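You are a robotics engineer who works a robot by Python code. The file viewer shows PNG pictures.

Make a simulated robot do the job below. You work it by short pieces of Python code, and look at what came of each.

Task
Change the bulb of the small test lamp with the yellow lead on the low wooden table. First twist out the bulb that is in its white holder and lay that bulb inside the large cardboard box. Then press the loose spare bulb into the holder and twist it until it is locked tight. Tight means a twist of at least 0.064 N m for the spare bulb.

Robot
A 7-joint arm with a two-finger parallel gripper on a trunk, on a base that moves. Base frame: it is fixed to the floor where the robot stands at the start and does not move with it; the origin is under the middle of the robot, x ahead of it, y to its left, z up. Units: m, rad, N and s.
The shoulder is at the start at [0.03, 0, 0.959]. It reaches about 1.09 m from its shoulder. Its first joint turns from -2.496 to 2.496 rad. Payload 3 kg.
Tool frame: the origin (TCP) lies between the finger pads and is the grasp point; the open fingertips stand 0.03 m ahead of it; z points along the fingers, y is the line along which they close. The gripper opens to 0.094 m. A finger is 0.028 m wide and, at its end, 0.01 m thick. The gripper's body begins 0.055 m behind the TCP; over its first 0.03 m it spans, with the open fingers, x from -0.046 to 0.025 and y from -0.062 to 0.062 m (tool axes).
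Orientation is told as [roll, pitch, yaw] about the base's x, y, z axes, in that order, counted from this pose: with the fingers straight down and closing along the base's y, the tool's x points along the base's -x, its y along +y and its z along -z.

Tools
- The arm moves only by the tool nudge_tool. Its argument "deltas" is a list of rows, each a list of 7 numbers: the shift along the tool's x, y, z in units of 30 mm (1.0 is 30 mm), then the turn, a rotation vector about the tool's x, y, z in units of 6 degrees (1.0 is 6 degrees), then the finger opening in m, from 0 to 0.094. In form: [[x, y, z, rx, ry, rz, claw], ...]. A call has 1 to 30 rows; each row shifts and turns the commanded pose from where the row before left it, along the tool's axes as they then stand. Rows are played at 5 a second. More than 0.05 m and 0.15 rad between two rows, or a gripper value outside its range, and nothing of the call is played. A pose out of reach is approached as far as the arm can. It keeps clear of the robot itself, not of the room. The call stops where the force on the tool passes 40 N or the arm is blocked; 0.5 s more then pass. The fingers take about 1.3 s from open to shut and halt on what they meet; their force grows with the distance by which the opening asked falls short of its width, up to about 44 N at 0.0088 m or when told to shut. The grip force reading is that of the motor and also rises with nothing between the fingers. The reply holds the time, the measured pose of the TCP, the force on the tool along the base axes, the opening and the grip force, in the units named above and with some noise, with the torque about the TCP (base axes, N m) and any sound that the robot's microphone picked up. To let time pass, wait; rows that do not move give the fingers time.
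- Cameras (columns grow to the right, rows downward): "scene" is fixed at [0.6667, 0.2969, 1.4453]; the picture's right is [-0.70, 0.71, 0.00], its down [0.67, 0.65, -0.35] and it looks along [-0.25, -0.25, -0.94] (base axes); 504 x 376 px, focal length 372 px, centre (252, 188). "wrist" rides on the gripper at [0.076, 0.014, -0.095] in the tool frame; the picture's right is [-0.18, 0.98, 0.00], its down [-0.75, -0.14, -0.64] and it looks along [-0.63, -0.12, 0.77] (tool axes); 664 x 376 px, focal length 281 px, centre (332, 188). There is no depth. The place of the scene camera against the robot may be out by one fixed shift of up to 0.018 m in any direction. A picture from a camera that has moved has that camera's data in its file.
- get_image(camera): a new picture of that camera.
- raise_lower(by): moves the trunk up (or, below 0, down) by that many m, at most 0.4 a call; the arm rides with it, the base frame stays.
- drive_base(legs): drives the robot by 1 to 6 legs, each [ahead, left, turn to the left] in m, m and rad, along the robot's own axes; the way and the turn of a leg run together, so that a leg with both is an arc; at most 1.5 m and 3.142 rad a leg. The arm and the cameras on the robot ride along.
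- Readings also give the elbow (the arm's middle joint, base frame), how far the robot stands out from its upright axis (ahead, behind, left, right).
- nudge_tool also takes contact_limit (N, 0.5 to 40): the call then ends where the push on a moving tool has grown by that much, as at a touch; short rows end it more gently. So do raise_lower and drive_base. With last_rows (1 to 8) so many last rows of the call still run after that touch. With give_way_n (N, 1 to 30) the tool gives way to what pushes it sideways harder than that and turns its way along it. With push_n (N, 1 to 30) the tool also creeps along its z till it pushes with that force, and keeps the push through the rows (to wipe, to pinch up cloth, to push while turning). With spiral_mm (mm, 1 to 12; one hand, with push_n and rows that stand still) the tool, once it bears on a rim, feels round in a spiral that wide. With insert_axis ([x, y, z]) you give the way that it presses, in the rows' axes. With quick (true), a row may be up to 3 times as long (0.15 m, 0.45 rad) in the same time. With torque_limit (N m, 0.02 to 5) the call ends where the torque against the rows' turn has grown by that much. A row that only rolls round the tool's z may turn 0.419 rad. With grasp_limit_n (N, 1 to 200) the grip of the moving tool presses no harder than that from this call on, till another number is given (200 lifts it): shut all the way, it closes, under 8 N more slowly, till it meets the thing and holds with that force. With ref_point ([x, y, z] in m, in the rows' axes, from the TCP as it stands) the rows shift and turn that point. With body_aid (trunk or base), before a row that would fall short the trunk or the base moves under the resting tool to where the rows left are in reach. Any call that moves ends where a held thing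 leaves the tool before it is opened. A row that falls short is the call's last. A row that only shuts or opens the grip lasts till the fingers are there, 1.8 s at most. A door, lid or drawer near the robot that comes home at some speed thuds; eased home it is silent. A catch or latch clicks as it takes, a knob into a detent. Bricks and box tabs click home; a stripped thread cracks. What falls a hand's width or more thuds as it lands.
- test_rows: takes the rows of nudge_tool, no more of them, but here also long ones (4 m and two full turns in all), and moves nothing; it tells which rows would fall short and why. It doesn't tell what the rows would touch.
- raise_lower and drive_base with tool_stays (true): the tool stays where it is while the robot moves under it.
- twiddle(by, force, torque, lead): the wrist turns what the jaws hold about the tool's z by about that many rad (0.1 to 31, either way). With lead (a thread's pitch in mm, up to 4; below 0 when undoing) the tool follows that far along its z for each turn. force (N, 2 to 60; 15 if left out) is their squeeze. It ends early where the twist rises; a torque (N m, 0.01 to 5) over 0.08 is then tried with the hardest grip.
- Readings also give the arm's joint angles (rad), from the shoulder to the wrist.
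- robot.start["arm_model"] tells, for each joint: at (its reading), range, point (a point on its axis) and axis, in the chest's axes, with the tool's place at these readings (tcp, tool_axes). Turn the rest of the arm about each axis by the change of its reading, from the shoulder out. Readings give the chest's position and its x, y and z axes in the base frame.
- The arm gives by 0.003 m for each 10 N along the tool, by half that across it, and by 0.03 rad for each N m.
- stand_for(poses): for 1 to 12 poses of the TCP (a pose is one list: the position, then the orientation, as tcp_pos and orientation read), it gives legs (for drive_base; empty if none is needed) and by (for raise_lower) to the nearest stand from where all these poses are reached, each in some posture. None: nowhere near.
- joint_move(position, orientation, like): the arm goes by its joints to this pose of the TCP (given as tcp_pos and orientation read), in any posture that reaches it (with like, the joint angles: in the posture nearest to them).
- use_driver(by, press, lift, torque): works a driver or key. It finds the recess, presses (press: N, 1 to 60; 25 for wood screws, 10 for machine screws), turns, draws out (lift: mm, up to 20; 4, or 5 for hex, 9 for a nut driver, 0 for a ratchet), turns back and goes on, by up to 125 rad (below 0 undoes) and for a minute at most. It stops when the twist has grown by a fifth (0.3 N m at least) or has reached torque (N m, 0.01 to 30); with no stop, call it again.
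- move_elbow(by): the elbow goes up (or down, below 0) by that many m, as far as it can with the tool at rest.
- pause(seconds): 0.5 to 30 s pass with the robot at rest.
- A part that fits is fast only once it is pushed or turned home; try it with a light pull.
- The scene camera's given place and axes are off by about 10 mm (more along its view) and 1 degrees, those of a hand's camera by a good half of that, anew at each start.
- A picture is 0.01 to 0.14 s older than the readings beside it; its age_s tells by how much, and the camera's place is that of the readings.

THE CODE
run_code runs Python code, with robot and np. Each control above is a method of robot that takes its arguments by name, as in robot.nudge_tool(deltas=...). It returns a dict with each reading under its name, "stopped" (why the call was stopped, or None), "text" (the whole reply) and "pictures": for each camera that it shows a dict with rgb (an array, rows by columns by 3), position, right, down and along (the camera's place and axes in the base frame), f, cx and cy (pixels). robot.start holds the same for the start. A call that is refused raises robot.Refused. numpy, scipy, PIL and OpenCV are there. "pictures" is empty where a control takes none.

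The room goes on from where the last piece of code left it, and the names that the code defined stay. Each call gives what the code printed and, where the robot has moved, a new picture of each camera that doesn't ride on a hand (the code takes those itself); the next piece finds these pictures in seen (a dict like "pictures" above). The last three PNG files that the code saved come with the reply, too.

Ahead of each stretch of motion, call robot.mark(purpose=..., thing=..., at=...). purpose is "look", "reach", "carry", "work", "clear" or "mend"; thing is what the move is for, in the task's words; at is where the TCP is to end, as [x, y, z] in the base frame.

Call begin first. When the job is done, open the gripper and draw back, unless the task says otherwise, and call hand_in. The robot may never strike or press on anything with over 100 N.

Request:
begin()

```text
The code runs in /workdir/runs/start0.
t: 0.0
tcp_pos: [0.3568, -0.1524, 0.8806]
orientation: [0.0, 0.003, 0.0]
ft_force: [-1.0, 0.3, 0.0]
ft_torque: [0.0, 0.0, 0.01]
grip_width: 0.0943
grip_force: 0.1
joint angles: [0.449, 0.161, -0.093, 0.599, 0.572, 0.101, -0.913]
elbow: [0.3179, -0.1041, 1.3349]
trunk travel left (down, up): [-0.05, 0.34]
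robot x, y, heading: [-0.0007, -0.0027, 0.001]
stands out: [0.421, 0.265, 0.235, 0.235]
chest position: [0.0018, -0.0002, 1.0428]
chest axes: [[1.0, 0.0, -0.0018], [0.0, 1.0, 0.0004], [0.0018, -0.0004, 1.0]]
at 0 s; pictures: scene
```

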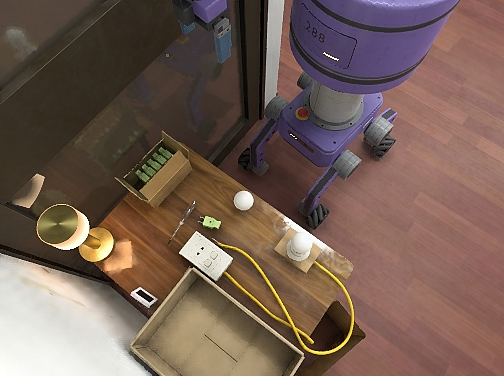

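```python
from PIL import Image
import json
for k,v in robot.start.items():
    if k!='pictures': print(k, v)
def save(p,name,scale=2,crop=None):
    im=Image.fromarray(np.asarray(p['rgb']).astype(np.uint8))
    if crop: im=im.crop(crop)
    im=im.resize((int(im.width*scale),int(im.height*scale)),Image.LANCZOS)
    im.save(name)
s=robot.get_image(camera='scene'); w=robot.get_image(camera='wrist')
print(s.keys())
S0=s['pictures']['scene']; W0=w['pictures']['wrist']
for p in (S0,W0): print({k:v for k,v in p.items() if k!='rgb'})
save(S0,'s.png',3); save(W0,'w.png',2); save(S0,'s2.png',7,(200,170,370,300))
```

```text
stopped None
text t: 0.0
tcp_pos: [0.3568, -0.1524, 0.8806]
orientation: [0.0, 0.003, 0.0]
ft_force: [-1.0, 0.3, 0.0]
ft_torque: [0.0, 0.0, 0.01]
grip_width: 0.0943
grip_force: 0.1
joint angles: [0.449, 0.161, -0.093, 0.599, 0.572, 0.101, -0.913]
elbow: [0.3179, -0.1041, 1.3349]
trunk travel left (down, up): [-0.05, 0.34]
robot x, y, heading: [-0.0007, -0.0027, 0.001]
stands out: [0.421, 0.265, 0.235, 0.235]
chest position: [0.0018, -0.0002, 1.0428]
chest axes: [[1.0, 0.0, -0.0018], [0.0, 1.0, 0.0004], [0.0018, -0.0004, 1.0]]
t 0.0
tcp_pos [0.3568, -0.1524, 0.8806]
orientation [0.0, 0.003, 0.0]
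ft_force [-1.0, 0.3, 0.0]
ft_torque [0.0, 0.0, 0.01]
grip_width 0.0943
grip_force 0.1
joint angles [0.449, 0.161, -0.093, 0.599, 0.572, 0.101, -0.913]
elbow [0.3179, -0.1041, 1.3349]
trunk travel left (down, up) [-0.05, 0.34]
robot x, y, heading [-0.0007, -0.0027, 0.001]
stands out [0.421, 0.265, 0.235, 0.235]
chest position [0.0018, -0.0002, 1.0428]
chest axes [[1.0, 0.0, -0.0018], [0.0, 1.0, 0.0004], [0.0018, -0.0004, 1.0]]
arm_model {'at': [0.44855, 0.16109, -0.0918, 0.5983, 0.57212, 0.10123, -0.91351], 'range': [[-2.46091, 2.46091], [-0.41888, 0.64577], [-0.62832, 0.62832], [-0.29671, 0.64577], [-2.86234, 2.86234], [-0.68068, 0.68068], [-3.00197, 3.00197]], 'point': [[0.0283, 0.0004, -0.0841], [0.0572, -0.0136, 0.133], [0.1167, -0.0354, 0.2536], [0.3168, -0.1045, 0.2927], [0.3294, -0.1207, 0.2276], [0.3536, -0.1515, 0.035], [0.3538, -0.1515, -0.025]], 'axis': [[0.0018, -0.0004, -1.0], [1.3012, 2.7031, 0.0012], [1.5975, -0.7685, -0.926], [1.4014, 3.6905, -0.6453], [0.1851, -0.2371, -0.9537], [2.3749, 1.8329, 0.0053], [0.0025, -0.0003, -1.0]], 'slides': [False, False, False, False, False, False, False], 'tcp': [0.3541, -0.1515, -0.16], 'tool_axes': [[-1.0, 0.0, -0.0025], [0.0, 1.0, -0.0003], [0.0025, -0.0003, -1.0]]}
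dict_keys(['stopped', 'text', 'taken', 'pictures'])
{'position': array([0.6667, 0.2969, 1.4453]), 'right': array([-0.6994,  0.7147,  0.    ]), 'down': array([ 0.6691,  0.6548, -0.3514]), 'along': array([-0.2512, -0.2458, -0.9362]), 'f': 371.7, 'cx': 252.0, 'cy': 188.0, 'age_s': 0.025}
{'position': array([ 0.2809, -0.1368,  0.9748]), 'right': array([1.848e-01, 9.828e-01, 3.000e-04]), 'down': array([ 0.7546, -0.1421,  0.6406]), 'along': array([ 0.6296, -0.1182, -0.7678]), 'f': 281.3, 'cx': 332.0, 'cy': 188.0, 'age_s': 0.022}
at 0 s; pictures: s.png, w.png, s2.png
```

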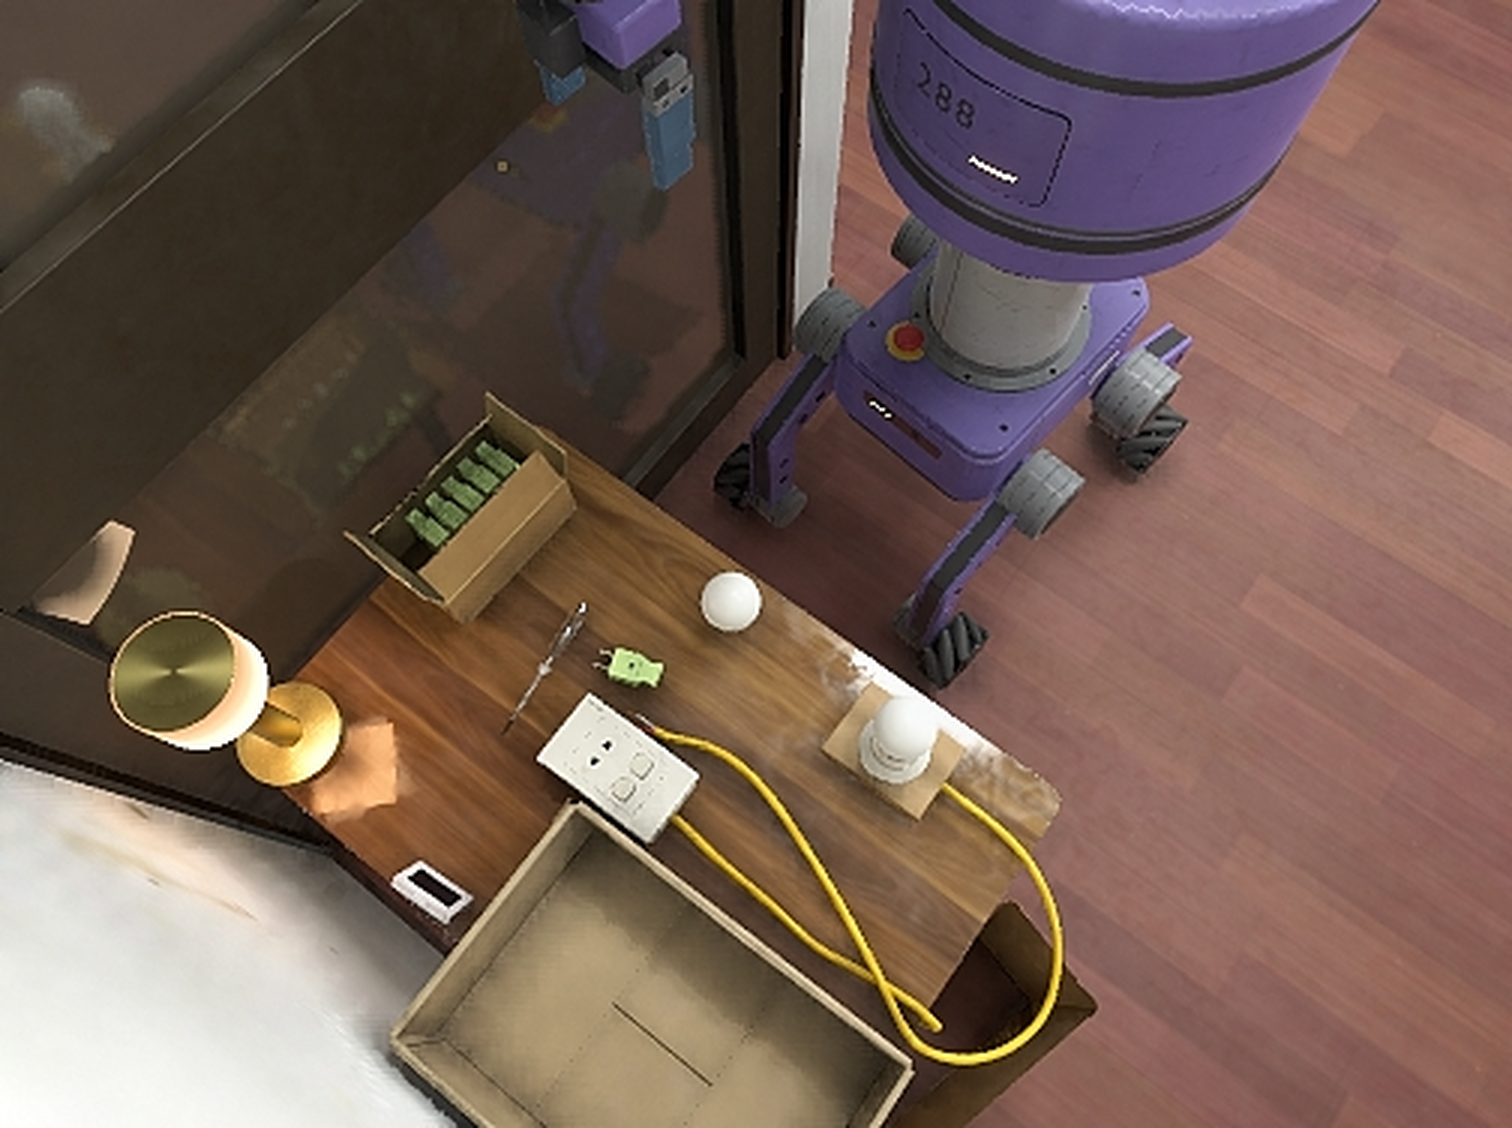

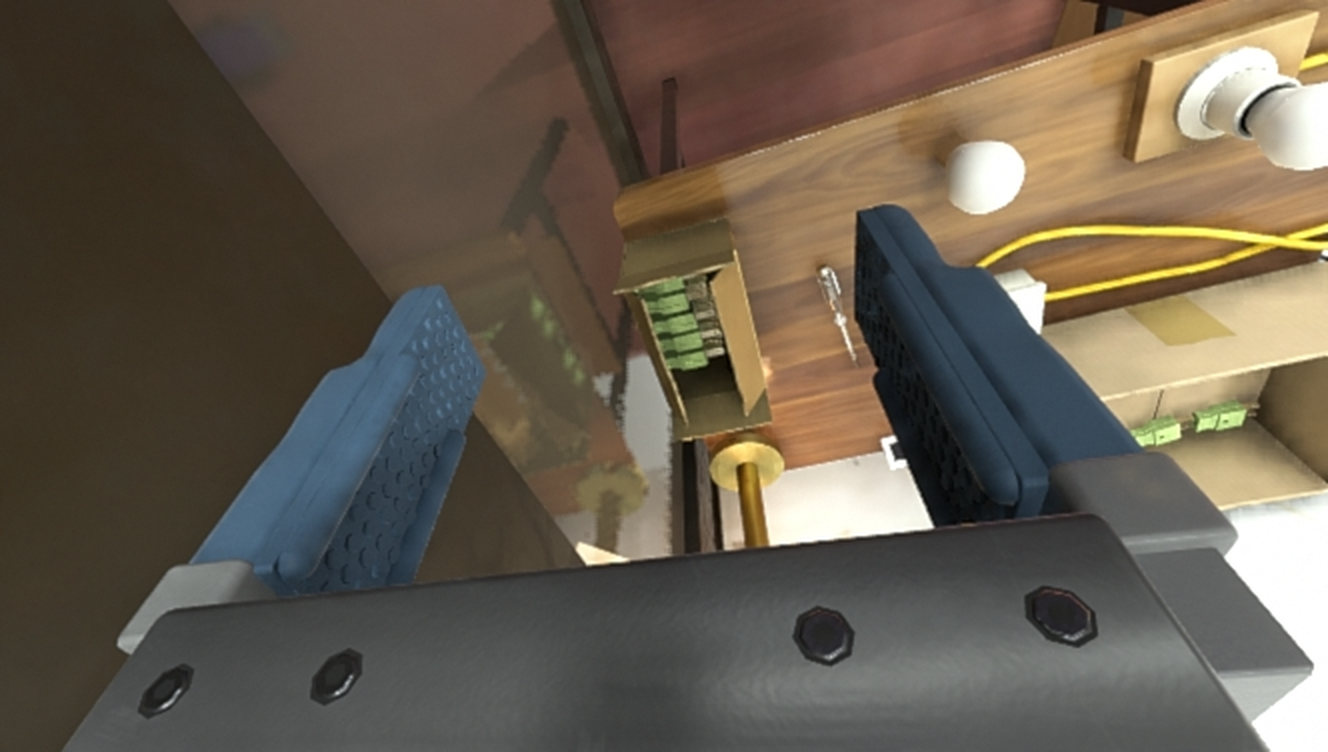

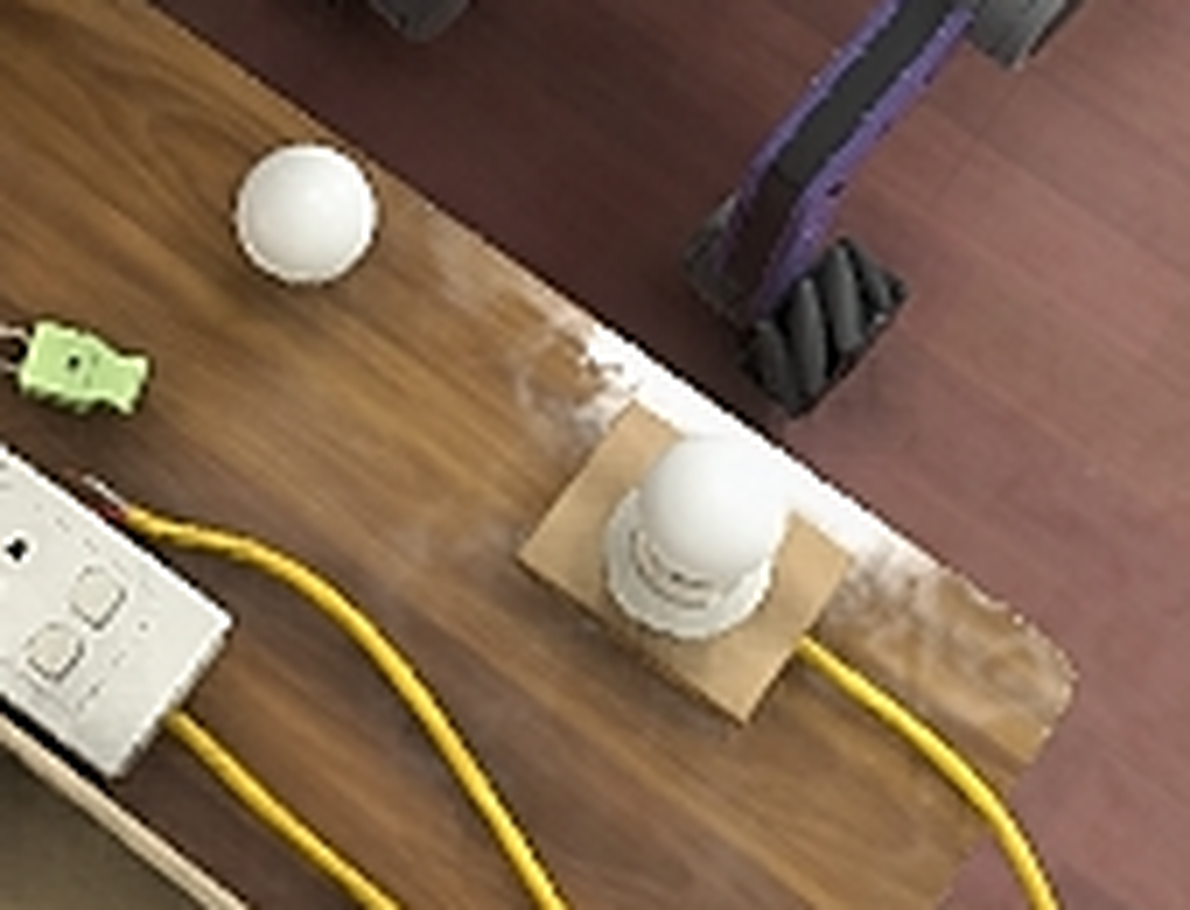

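```python
def ray(p,u,v):
    d=np.array(p['along'])+np.array(p['right'])*(u-p['cx'])/p['f']+np.array(p['down'])*(v-p['cy'])/p['f']
    return np.array(p['position']),d/np.linalg.norm(d)
def tri(*obs):
    A=np.zeros((3,3));b=np.zeros(3);R=[ray(*o) for o in obs]
    for o,d in R:
        M=np.eye(3)-np.outer(d,d);A+=M;b+=M@o
    x=np.linalg.solve(A,b)
    return x.round(4),[round(float(np.linalg.norm(np.cross(x-o,d))),4) for o,d in R]
def atz(p,u,v,z):
    o,d=ray(p,u,v);return (o+d*(z-o[2])/d[2]).round(4)
def proj(p,x):
    r=np.array(x)-p['position'];z=r@p['along']
    return np.array([p['cx']+p['f']*(r@p['right'])/z,p['cy']+p['f']*(r@p['down'])/z])
print('spare',tri((S0,243.8,200.6),(W0,493,88.5)))
print('old',tri((S0,200+712/7,170+505/7),(W0,652,63)))
print('board corner -y+x',tri((S0,200+520/7,170+555/7),(W0,568,80.5)))
print('board corner -y-x',tri((S0,200+636/7,170+400/7),(W0,576.5,29)))
print('board corner +y-x',tri((S0,200+853/7,170+556/7),(W0,659,5.5)))
print('driver tip',tri((S0,503/3,733/3),(W0,429,183)))
print('driver end',tri((S0,583/3,604/3),(W0,412,133)))
save(W0,'w.png',6,(440,0,664,140))
save(W0,'w2.png',6,(480,110,664,270))
save(S0,'s2.png',5,(110,230,380,376))
```

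```text
spare (array([0.4717, 0.0711, 0.563 ]), [0.0045, 0.0045])
old (array([0.4583, 0.2474, 0.5978]), [0.0045, 0.0045])
board corner -y+x (array([0.5   , 0.2062, 0.5218]), [0.004, 0.004])
board corner -y-x (array([0.4266, 0.1976, 0.515 ]), [0.0031, 0.0031])
board corner +y-x (array([0.4155, 0.2929, 0.521 ]), [0.002, 0.002])
driver tip (array([6.787e-01, 3.000e-04, 5.131e-01]), [0.0066, 0.0066])
driver end (array([ 0.5533, -0.035 ,  0.5132]), [0.0055, 0.0055])
at 0 s; pictures: w.png, w2.png, s2.png
```

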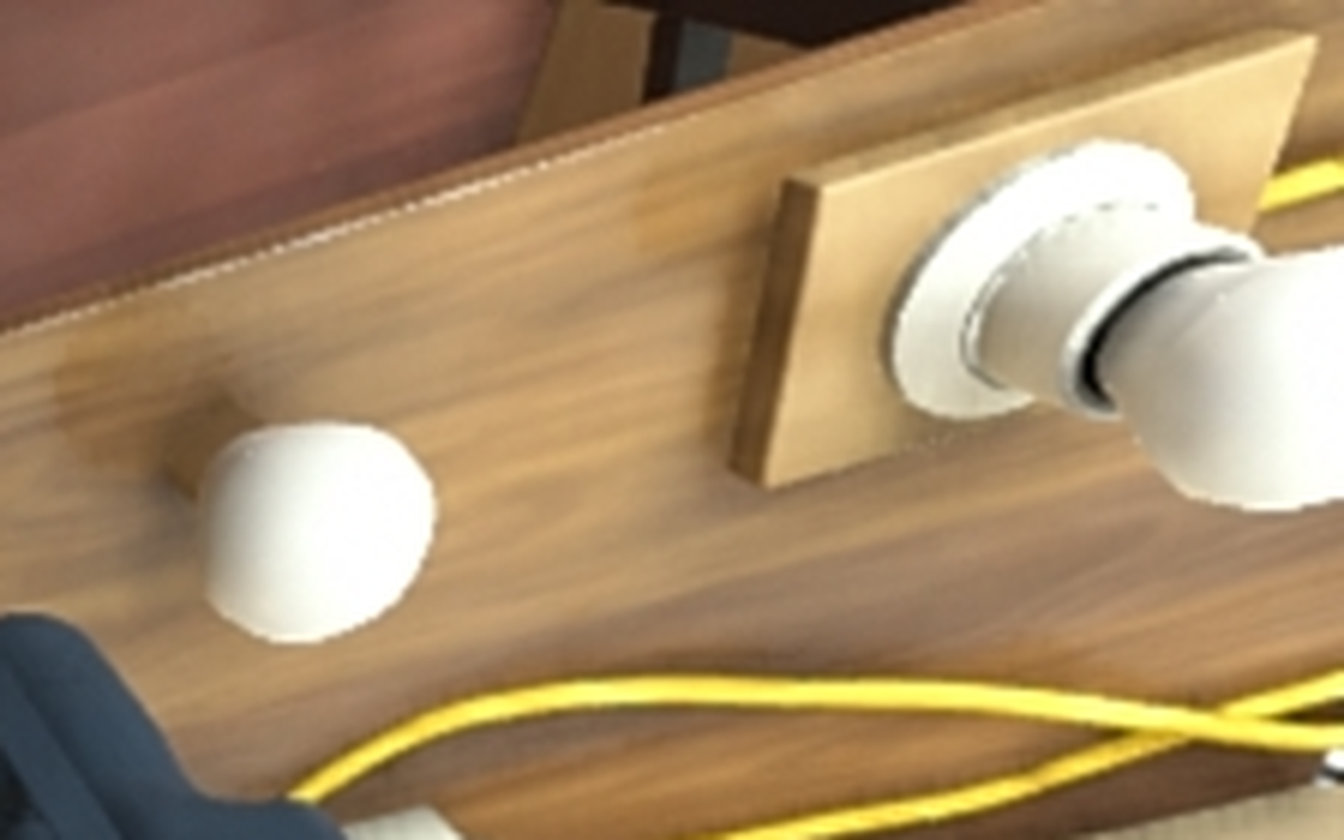

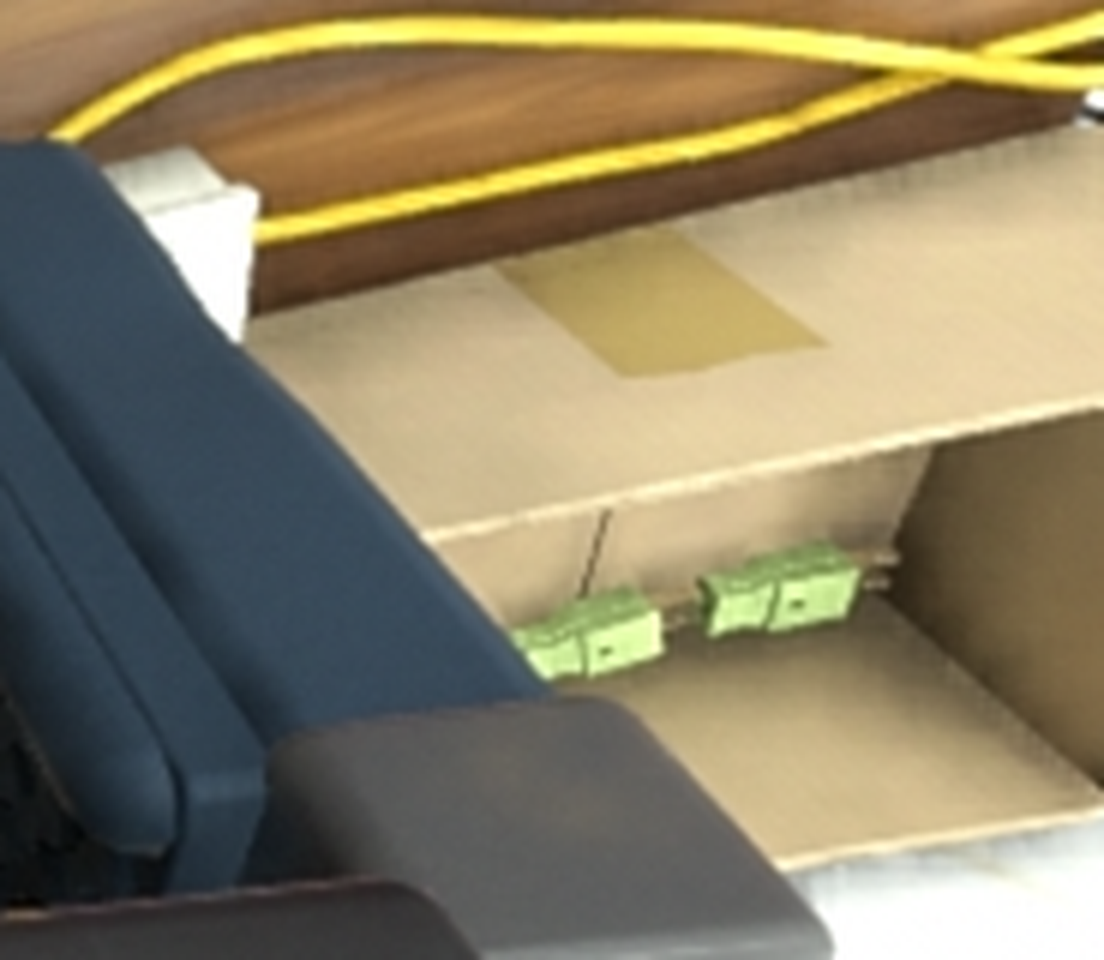

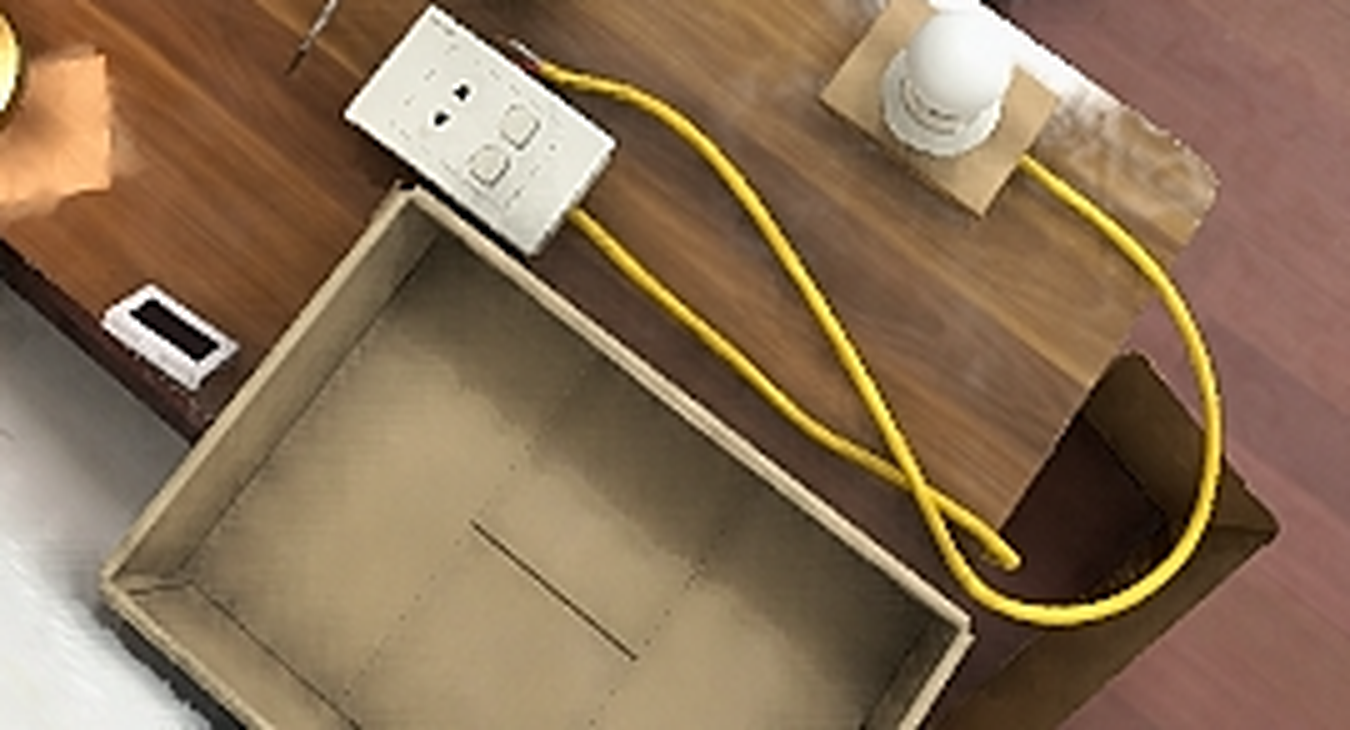

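```python
from scipy.spatial.transform import Rotation as Rot
def plane(p,a,b):
    o,d1=ray(p,*a);_,d2=ray(p,*b);n=np.cross(d1,d2);return o,n/np.linalg.norm(n)
def onplane(p,uv,pl):
    o,d=ray(p,*uv);return (o+d*((pl[0]-o)@pl[1])/(d@pl[1])).round(4)
pl=plane(W0,(480+420/6,110+537/6),(664,110+405/6))
for uv in [(110+410/5,230+190/5),(110+970/5,230+630/5)]: print('rim',onplane(S0,uv,pl))
print(atz(S0,110+103/5,230+588/5,0.61))
for uv in [(110+445/5,230+232/5),(110+185/5,230+580/5),(110+935/5,230+635/5),(110+555/5,230+590/5)]: print('floor',atz(S0,*uv,0.51))
for uv in [(480+600/6,110+640/6),(480+780/6,110+590/6),(480+880/6,110+595/6)]: print('plugs',atz(W0,*uv,0.515))
R0=np.diag([-1.,1,-1])
def Rof(o): return Rot.from_euler('xyz',o).as_matrix()@R0
last=robot.start
def rows_path(pts,oris,claws,start=None,step=0.035,rstep=0.12,n=None,ease=True):
    # smooth path through waypoints; returns rows in tool axes
    from scipy.interpolate import PchipInterpolator
    st=start or (last['tcp_pos'],last['orientation'],last['grip_width'])
    P=np.array([st[0]]+list(pts),float);O=np.array([st[1]]+list(oris),float);C=np.array([claws[0] if len(claws)>len(pts) else st[2]]+list(claws[-len(pts):]),float)
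    seg=np.maximum(np.linalg.norm(np.diff(P,axis=0),axis=1)/step,np.linalg.norm(np.diff(O,axis=0),axis=1)/rstep)+1e-6
    s=np.r_[0,np.cumsum(seg)]
    n=n or int(min(30,max(2,np.ceil(s[-1]*(1.35 if ease else 1))+1)))
    if ease:
        t=(np.arange(n)+.5)/n;v=np.minimum(1,np.minimum(t,1-t)/0.25);u=np.cumsum(v)/v.sum()
    else: u=np.arange(1,n+1)/n
    f=PchipInterpolator(s,np.c_[P,O,C])(u*s[-1])
    rows=[];p=P[0];R=Rof(O[0])
    for q in f:
        R2=Rof(q[3:6]);d=R.T@(q[:3]-p);rv=Rot.from_matrix(R.T@R2).as_rotvec()
        rows.append([*(d/0.03),*(rv/np.radians(6)),float(np.clip(q[6],0,0.094))]);p=q[:3];R=R2
    return [[float(x) for x in r] for r in rows]
def do(rows,**k):
    global last
    last=robot.nudge_tool(deltas=rows,**k);print(last['text']);return last
r=rows_path([[0.458,0.247,0.70],[0.458,0.247,0.60]],[[0,0,0]]*2,[0.094]*2)
print(len(r),robot.test_rows(deltas=r)['text'])
r=rows_path([[0.458,0.247,0.70],[0.73,0.24,0.72],[0.73,0.24,0.55]],[[0,0,0]]*3,[0.094]*3)
print(len(r),robot.test_rows(deltas=r)['text'])
print(robot.stand_for(poses=[[0.458,0.247,0.6,0,0,0],[0.47,0.07,0.56,0,0,0],[0.73,0.24,0.54,0,0,0]])['text'])
```

```text
rim [0.6714 0.1172 0.6196]
rim [0.6319 0.4091 0.6272]
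[0.87   0.1447 0.61  ]
floor [0.6737 0.1208 0.51  ]
floor [0.8655 0.151  0.51  ]
floor [0.6397 0.415  0.51  ]
floor [0.7485 0.2766 0.51  ]
plugs [0.8502 0.3436 0.515 ]
plugs [0.8335 0.4005 0.515 ]
plugs [0.8434 0.4389 0.515 ]
23 every row is in reach
30 would fall short: row 21, 22, 23, 24, 25, 26, 27, 28, 29, 30 (row 21: joint 2 at its end (1 is at the shoulder); short by 0.007 m and 0.0 rad; no clear posture reaches the last pose from here; it does with the base 0.2 m ahead and 0.0 to the left; with body_aid the robot looks for a place from which the rows are in reach)
legs: [[0.15, 0.0, 0.0]]
by: 0.0
at 0 s; pictures: scene
```

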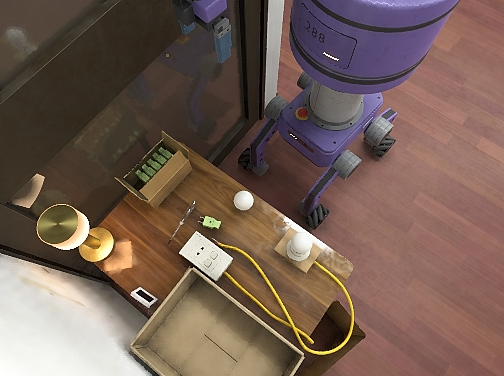

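```python
for uv in [(200+150/7,170),(200+1060/7,170+640/7),(200+950/7,170+900/7),(110+1000/5,230+525/5),(545/3,430/3)]: print('edge',atz(S0,*uv,0.505))
for uv in [(650/3,500/3),(790/3,365/3)]: print('door foot',atz(S0,*uv,0.0))
for uv in [(940/3,685/3),(735/3,505/3)]: print('wheel',atz(S0,*uv,0.04))
for pos in ([0.72,0.20,0.545],[0.74,0.22,0.545],[0.76,0.24,0.545]):
  for pitch in (0,-0.2,-0.35,-0.5,-0.65):
    r=robot.stand_for(poses=[pos+[0,pitch,0.3]])
    print(pos,pitch,r['text'].replace('\n',' '))
```

```text
edge [ 0.4354 -0.0471  0.505 ]
edge [0.3805 0.3668 0.505 ]
edge [0.4773 0.3962 0.505 ]
edge [0.583  0.4059 0.505 ]
edge [ 0.4571 -0.1866  0.505 ]
door foot [ 0.3147 -0.2574  0.    ]
door foot [ 0.0182 -0.2671  0.    ]
wheel [0.2427 0.215  0.04  ]
wheel [ 0.2479 -0.1532  0.04  ]
[0.72, 0.2, 0.545] 0 legs: [[0.075, 0.075, 0.0]] by: 0.0
[0.72, 0.2, 0.545] -0.2 legs: [[0.075, 0.0, 0.0]] by: 0.0
[0.72, 0.2, 0.545] -0.35 legs: [[0.0, 0.075, 0.0]] by: 0.0
[0.72, 0.2, 0.545] -0.5 legs: [] by: 0.0
[0.72, 0.2, 0.545] -0.65 legs: [] by: 0.0
[0.74, 0.22, 0.545] 0 legs: [[0.15, 0.0, 0.0]] by: 0.0
[0.74, 0.22, 0.545] -0.2 legs: [[0.075, 0.0, 0.0]] by: 0.0
[0.74, 0.22, 0.545] -0.35 legs: [[0.075, 0.0, 0.0]] by: 0.0
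[0.74, 0.22, 0.545] -0.5 legs: [[0.0, 0.075, 0.0]] by: 0.0
[0.74, 0.22, 0.545] -0.65 legs: [[0.0, 0.075, 0.0]] by: 0.0
[0.76, 0.24, 0.545] 0 legs: [[0.15, 0.0, 0.0]] by: 0.0
[0.76, 0.24, 0.545] -0.2 legs: [[0.075, 0.075, 0.0]] by: 0.0
[0.76, 0.24, 0.545] -0.35 legs: [[0.075, 0.0, 0.0]] by: 0.0
[0.76, 0.24, 0.545] -0.5 legs: [[0.075, 0.0, 0.0]] by: 0.0
[0.76, 0.24, 0.545] -0.65 legs: [[0.075, 0.0, 0.0]] by: 0.0
at 0 s; pictures: scene
```

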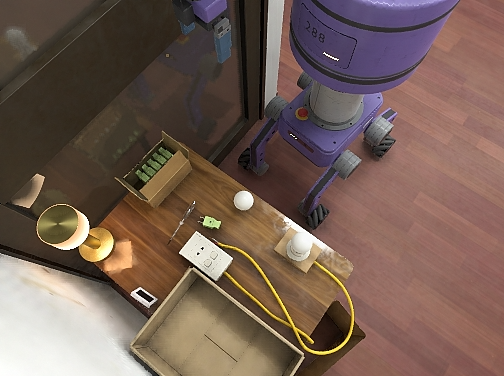

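```python
print('leg foot',atz(W0,335,40,0.0),'table corner',atz(W0,310,97,0.505),atz(W0,600,3,0.505))
print('thing',atz(W0,527,22,0.0),atz(W0,533,1,0.0),atz(W0,550,12,0.0))
for z in (0.15,0.3): print('bin',atz(S0,1012/3,903/3,z),atz(S0,1098/3,1010/3,z))
for sh in ([0.07,0.15],[0.07,0.2],[0.08,0.18]):
  print(sh)
  for q in ([0.458,0.247,0.6,0,0,0],[0.458,0.247,0.75,0,0,0],[0.47,0.07,0.56,0,0,0],[0.78,0.26,0.54,0,-0.5,0.15],[0.78,0.26,0.54,0,-0.6,0.15],[0.78,0.26,0.70,0,-0.5,0.15],[0.76,0.26,0.54,0,-0.4,0.15],[0.76,0.26,0.54,0,-0.5,0.15],[0.75,0.27,0.54,0,-0.6,0.7]):
    q2=list(q);q2[0]-=sh[0];q2[1]-=sh[1]
    print('  ',q,robot.stand_for(poses=[q2])['text'].replace('\n',' '))
save(W0,'w.png',4,(300,0,664,130))
```

```text
leg foot [ 0.4878 -0.1659  0.    ] table corner [ 0.4597 -0.2086  0.505 ] [0.4032 0.2234 0.505 ]
thing [0.5467 0.4137 0.    ] [0.4933 0.4174 0.    ] [0.5318 0.4742 0.    ]
bin [0.408  0.4426 0.15  ] [0.4284 0.58   0.15  ]
bin [0.4379 0.4257 0.3   ] [0.456  0.5472 0.3   ]
[0.07, 0.15]
   [0.458, 0.247, 0.6, 0, 0, 0] legs: [] by: 0.0
   [0.458, 0.247, 0.75, 0, 0, 0] legs: [] by: 0.0
   [0.47, 0.07, 0.56, 0, 0, 0] legs: [] by: 0.0
   [0.78, 0.26, 0.54, 0, -0.5, 0.15] legs: [] by: 0.0
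   [0.78, 0.26, 0.54, 0, -0.6, 0.15] legs: [] by: 0.0
   [0.78, 0.26, 0.7, 0, -0.5, 0.15] legs: [] by: 0.0
   [0.76, 0.26, 0.54, 0, -0.4, 0.15] legs: [] by: 0.0
   [0.76, 0.26, 0.54, 0, -0.5, 0.15] legs: [] by: 0.0
   [0.75, 0.27, 0.54, 0, -0.6, 0.7] legs: [] by: 0.0
[0.07, 0.2]
   [0.458, 0.247, 0.6, 0, 0, 0] legs: [] by: 0.0
   [0.458, 0.247, 0.75, 0, 0, 0] legs: [] by: 0.0
   [0.47, 0.07, 0.56, 0, 0, 0] legs: [] by: 0.0
   [0.78, 0.26, 0.54, 0, -0.5, 0.15] legs: [] by: 0.0
   [0.78, 0.26, 0.54, 0, -0.6, 0.15] legs: [] by: 0.0
   [0.78, 0.26, 0.7, 0, -0.5, 0.15] legs: [] by: 0.0
   [0.76, 0.26, 0.54, 0, -0.4, 0.15] legs: [] by: 0.0
   [0.76, 0.26, 0.54, 0, -0.5, 0.15] legs: [] by: 0.0
   [0.75, 0.27, 0.54, 0, -0.6, 0.7] legs: [] by: 0.0
[0.08, 0.18]
   [0.458, 0.247, 0.6, 0, 0, 0] legs: [] by: 0.0
   [0.458, 0.247, 0.75, 0, 0, 0] legs: [] by: 0.0
   [0.47, 0.07, 0.56, 0, 0, 0] legs: [] by: 0.0
   [0.78, 0.26, 0.54, 0, -0.5, 0.15] legs: [] by: 0.0
   [0.78, 0.26, 0.54, 0, -0.6, 0.15] legs: [] by: 0.0
   [0.78, 0.26, 0.7, 0, -0.5, 0.15] legs: [] by: 0.0
   [0.76, 0.26, 0.54, 0, -0.4, 0.15] legs: [] by: 0.0
   [0.76, 0.26, 0.54, 0, -0.5, 0.15] legs: [] by: 0.0
   [0.75, 0.27, 0.54, 0, -0.6, 0.7] legs: [] by: 0.0
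at 0 s; pictures: scene, w.png
```

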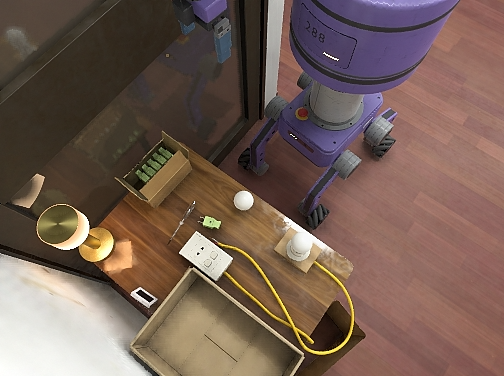

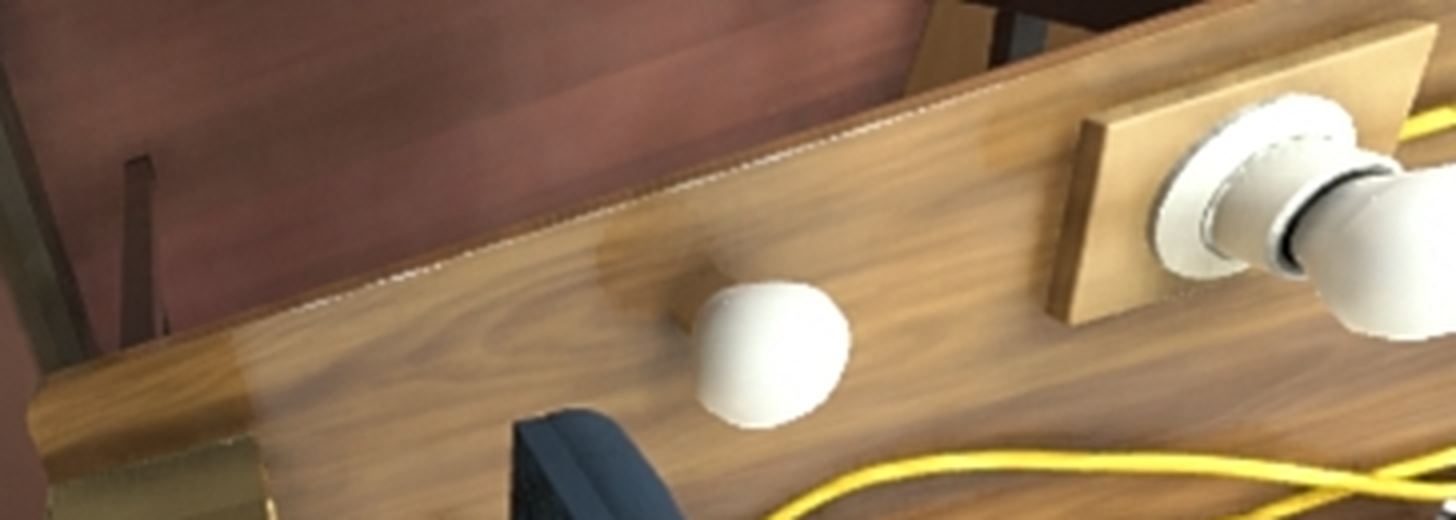

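```python
robot.mark(purpose='reach',thing='bulb in the white holder',at=[0.427,0.018,0.88])
last=robot.drive_base(legs=[[0.07,0.17,0.0]]);print(last['text'])
def pic(c='wrist'): return robot.get_image(camera=c)['pictures'][c]
W1=pic();save(W1,'w.png',2)
```

```text
t: 2.1
tcp_pos: [0.4276, 0.0182, 0.8807]
orientation: [0.0, 0.003, 0.0]
ft_force: [0.5, 0.3, -0.6]
ft_torque: [-0.01, 0.03, 0.02]
grip_width: 0.0943
grip_force: 0.0
joint angles: [0.449, 0.161, -0.093, 0.597, 0.572, 0.103, -0.913]
elbow: [0.3905, 0.0666, 1.3359]
trunk travel left (down, up): [-0.05, 0.34]
robot x, y, heading: [0.0713, 0.1716, -0.002]
stands out: [0.421, 0.295, 0.271, 0.271]
chest position: [0.0707, 0.171, 1.0418]
chest axes: [[1.0, 0.0, -0.0018], [0.0, 1.0, 0.0002], [0.0018, -0.0002, 1.0]]
at 2 s; pictures: scene, w.png
```

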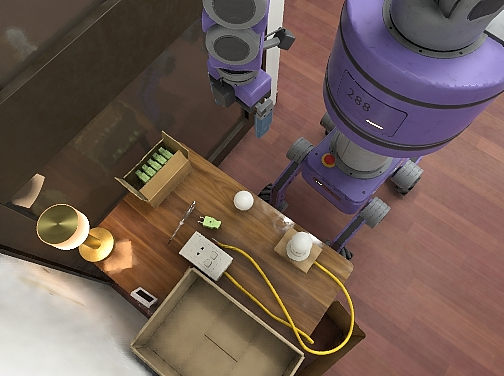

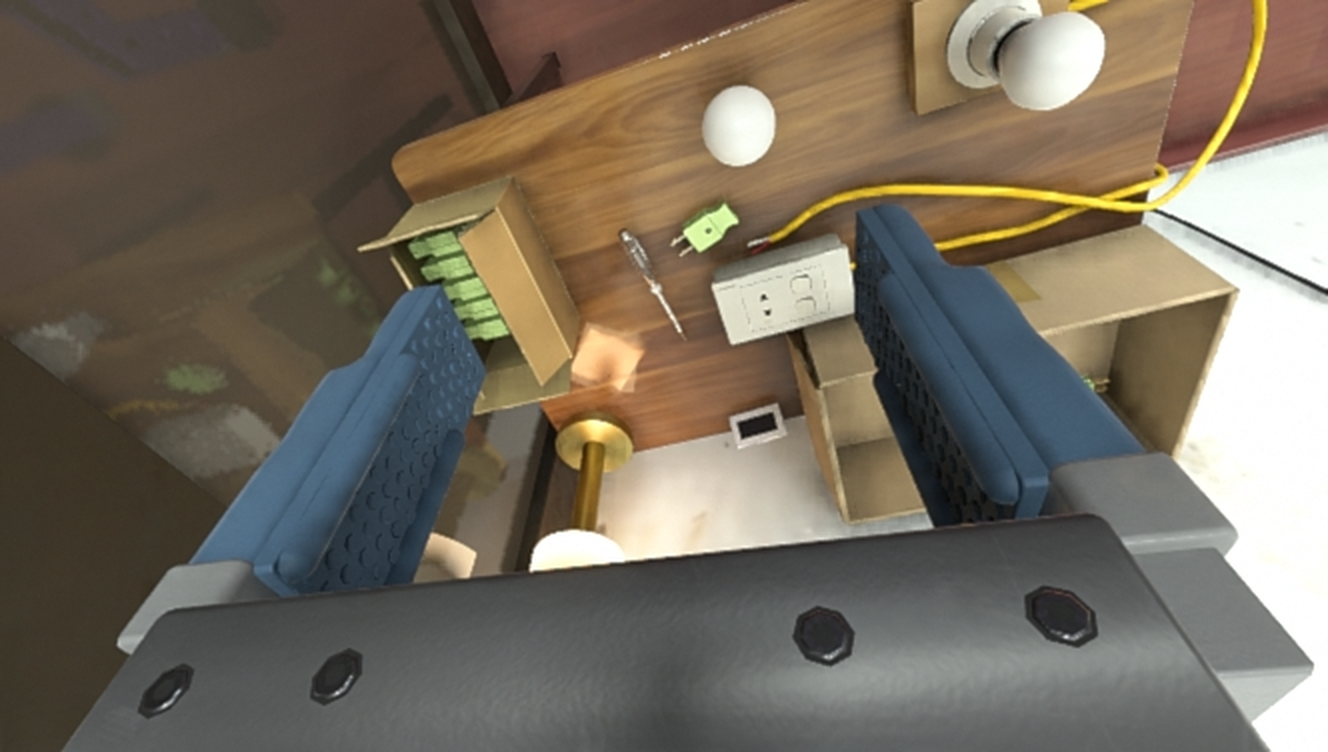

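```python
print('spare',tri((W1,369.5,62.8),(W0,493,88.5)))
print('old',tri((W1,526,30.5),(W0,652,63)))
print('corner',tri((W1,459.5,57),(W0,568,81)))
print('tip',tri((W1,343,170),(W0,429,183)))
print('box',tri((W1,618,145),(S0,110+970/5,230+630/5)),tri((W1,409,193),(S0,110+410/5,230+190/5)),tri((W1,422.5,261),(S0,110+103/5,230+588/5)))
robot.mark(purpose='reach',thing='bulb in the white holder',at=[0.458,0.247,0.675])
r=rows_path([[0.458,0.247,0.675]],[[0,0,0]],[0.094])
do(r)
W2=pic();save(W2,'w.png',2)
```

```text
spare (array([0.4701, 0.0615, 0.5757]), [0.0011, 0.0011])
old (array([0.4643, 0.25  , 0.592 ]), [0.0001, 0.0001])
corner (array([0.5002, 0.1966, 0.5311]), [0.001, 0.001])
tip (array([ 0.6792, -0.007 ,  0.521 ]), [0.0017, 0.0017])
box (array([0.6352, 0.4065, 0.6207]), [0.0049, 0.0049]) (array([0.6746, 0.1093, 0.6171]), [0.0079, 0.0079]) (array([0.8722, 0.1366, 0.6163]), [0.0096, 0.0096])
t: 5.6
tcp_pos: [0.4585, 0.247, 0.6782]
orientation: [0.0, 0.003, 0.0]
ft_force: [-0.1, 0.2, 0.2]
ft_torque: [0.02, 0.01, 0.0]
grip_width: 0.0943
grip_force: 0.1
joint angles: [-0.276, 0.368, 0.178, 0.553, 0.665, -0.084, -0.695]
elbow: [0.4935, 0.2124, 1.1359]
joints allow a turn about the tool's z of: [4.538, -5.061]
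trunk travel left (down, up): [-0.05, 0.34]
robot x, y, heading: [0.0713, 0.1711, -0.002]
stands out: [0.488, 0.294, 0.271, 0.271]
chest position: [0.0723, 0.171, 1.0431]
chest axes: [[1.0, 0.0, -0.0022], [0.0, 1.0, -0.0011], [0.0022, 0.0011, 1.0]]
at 6 s; pictures: scene, w.png
```

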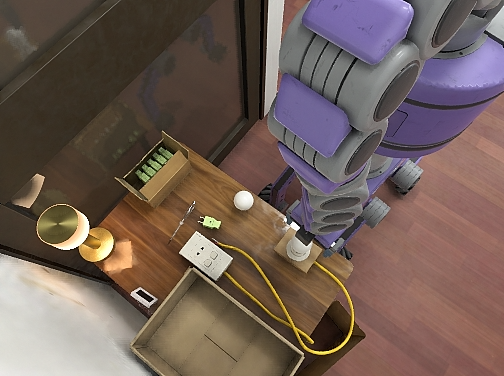

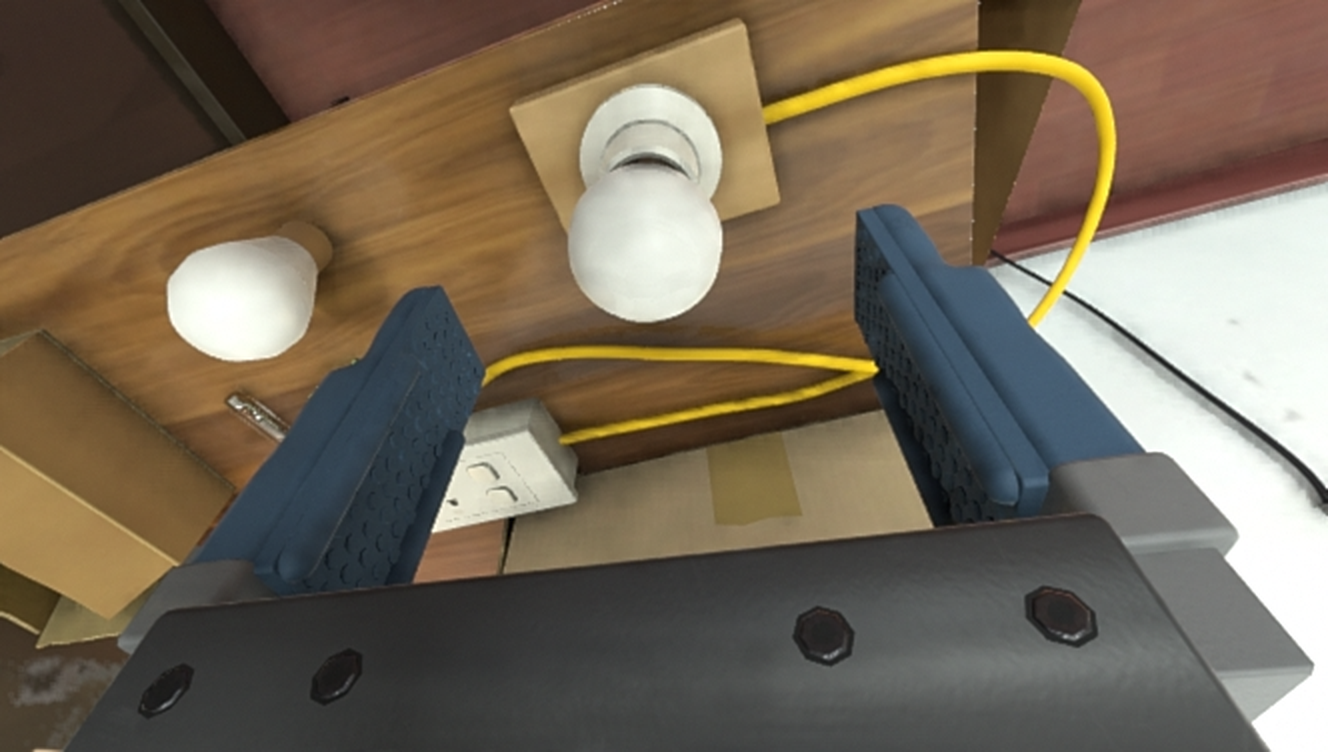

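```python
L2=last
from PIL import ImageDraw
def tool2base(L,x): return np.array(L['tcp_pos'])+Rof(L['orientation'])@np.array(x)
for sx in (1,-1):
  for sy in (-1,1): print(sx,sy,proj(W2,tool2base(L2,[sx*0.014,sy*0.0471,0.03])))
save(W2,'w.png',6,(240,0,440,180))
save(W2,'w2.png',6,(70,90,270,230))
save(W2,'w3.png',6,(400,80,560,230))
print({k:v for k,v in W2.items() if k!='rgb'})
```

```text
1 -1 [235.09889619 145.39799334]
1 1 [425.38273667 113.39338645]
-1 -1 [254.8122916  187.20269716]
-1 1 [423.96213999 162.07002737]
{'position': array([0.3801, 0.2616, 0.7714]), 'right': array([1.828e-01, 9.831e-01, 9.000e-04]), 'down': array([ 0.7553, -0.141 ,  0.64  ]), 'along': array([ 0.6293, -0.1163, -0.7684]), 'f': 281.3, 'cx': 332.0, 'cy': 188.0, 'age_s': 0.03}
at 6 s; pictures: w.png, w2.png, w3.png
```

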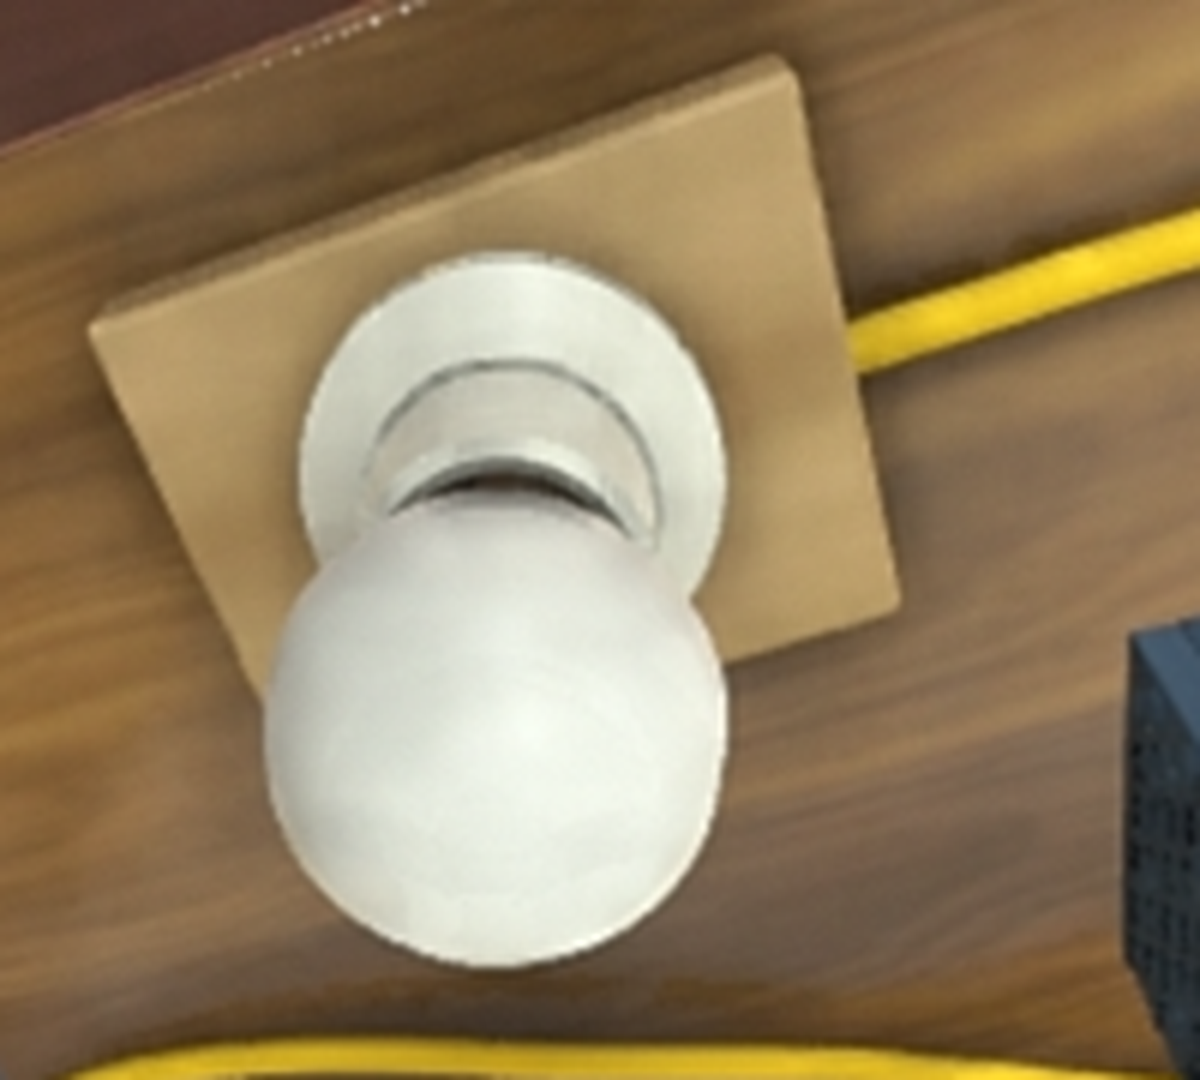

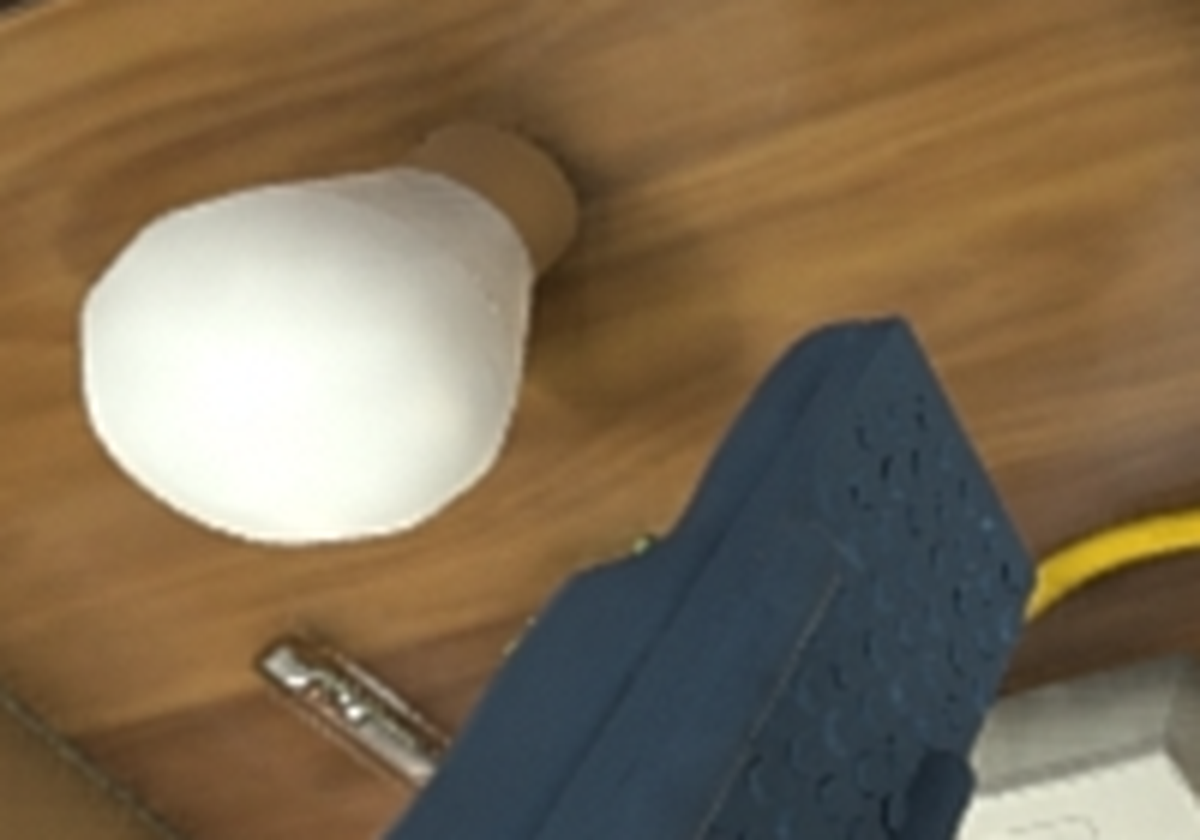

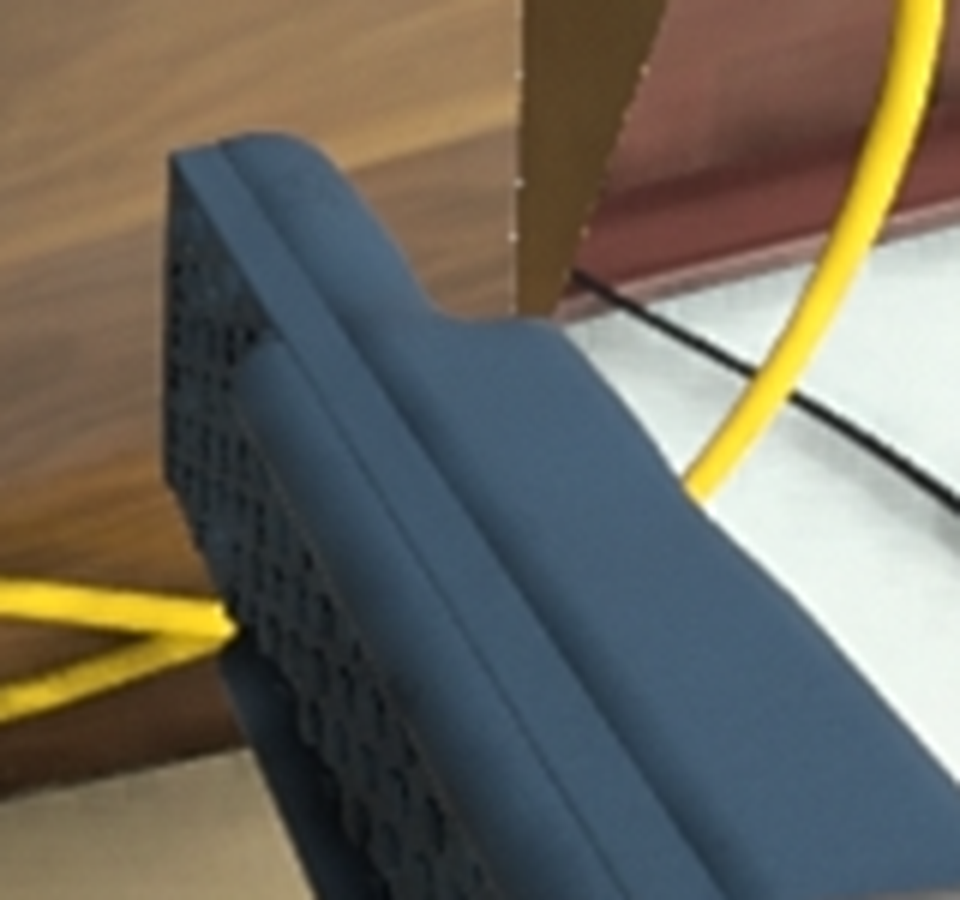

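```python
save(W1,'w.png',6,(300,0,560,190))
save(W1,'w2.png',6,(160,60,360,250))
save(W2,'w3.png',5,(0,150,320,340))
```

```text
at 6 s; pictures: w.png, w2.png, w3.png
```

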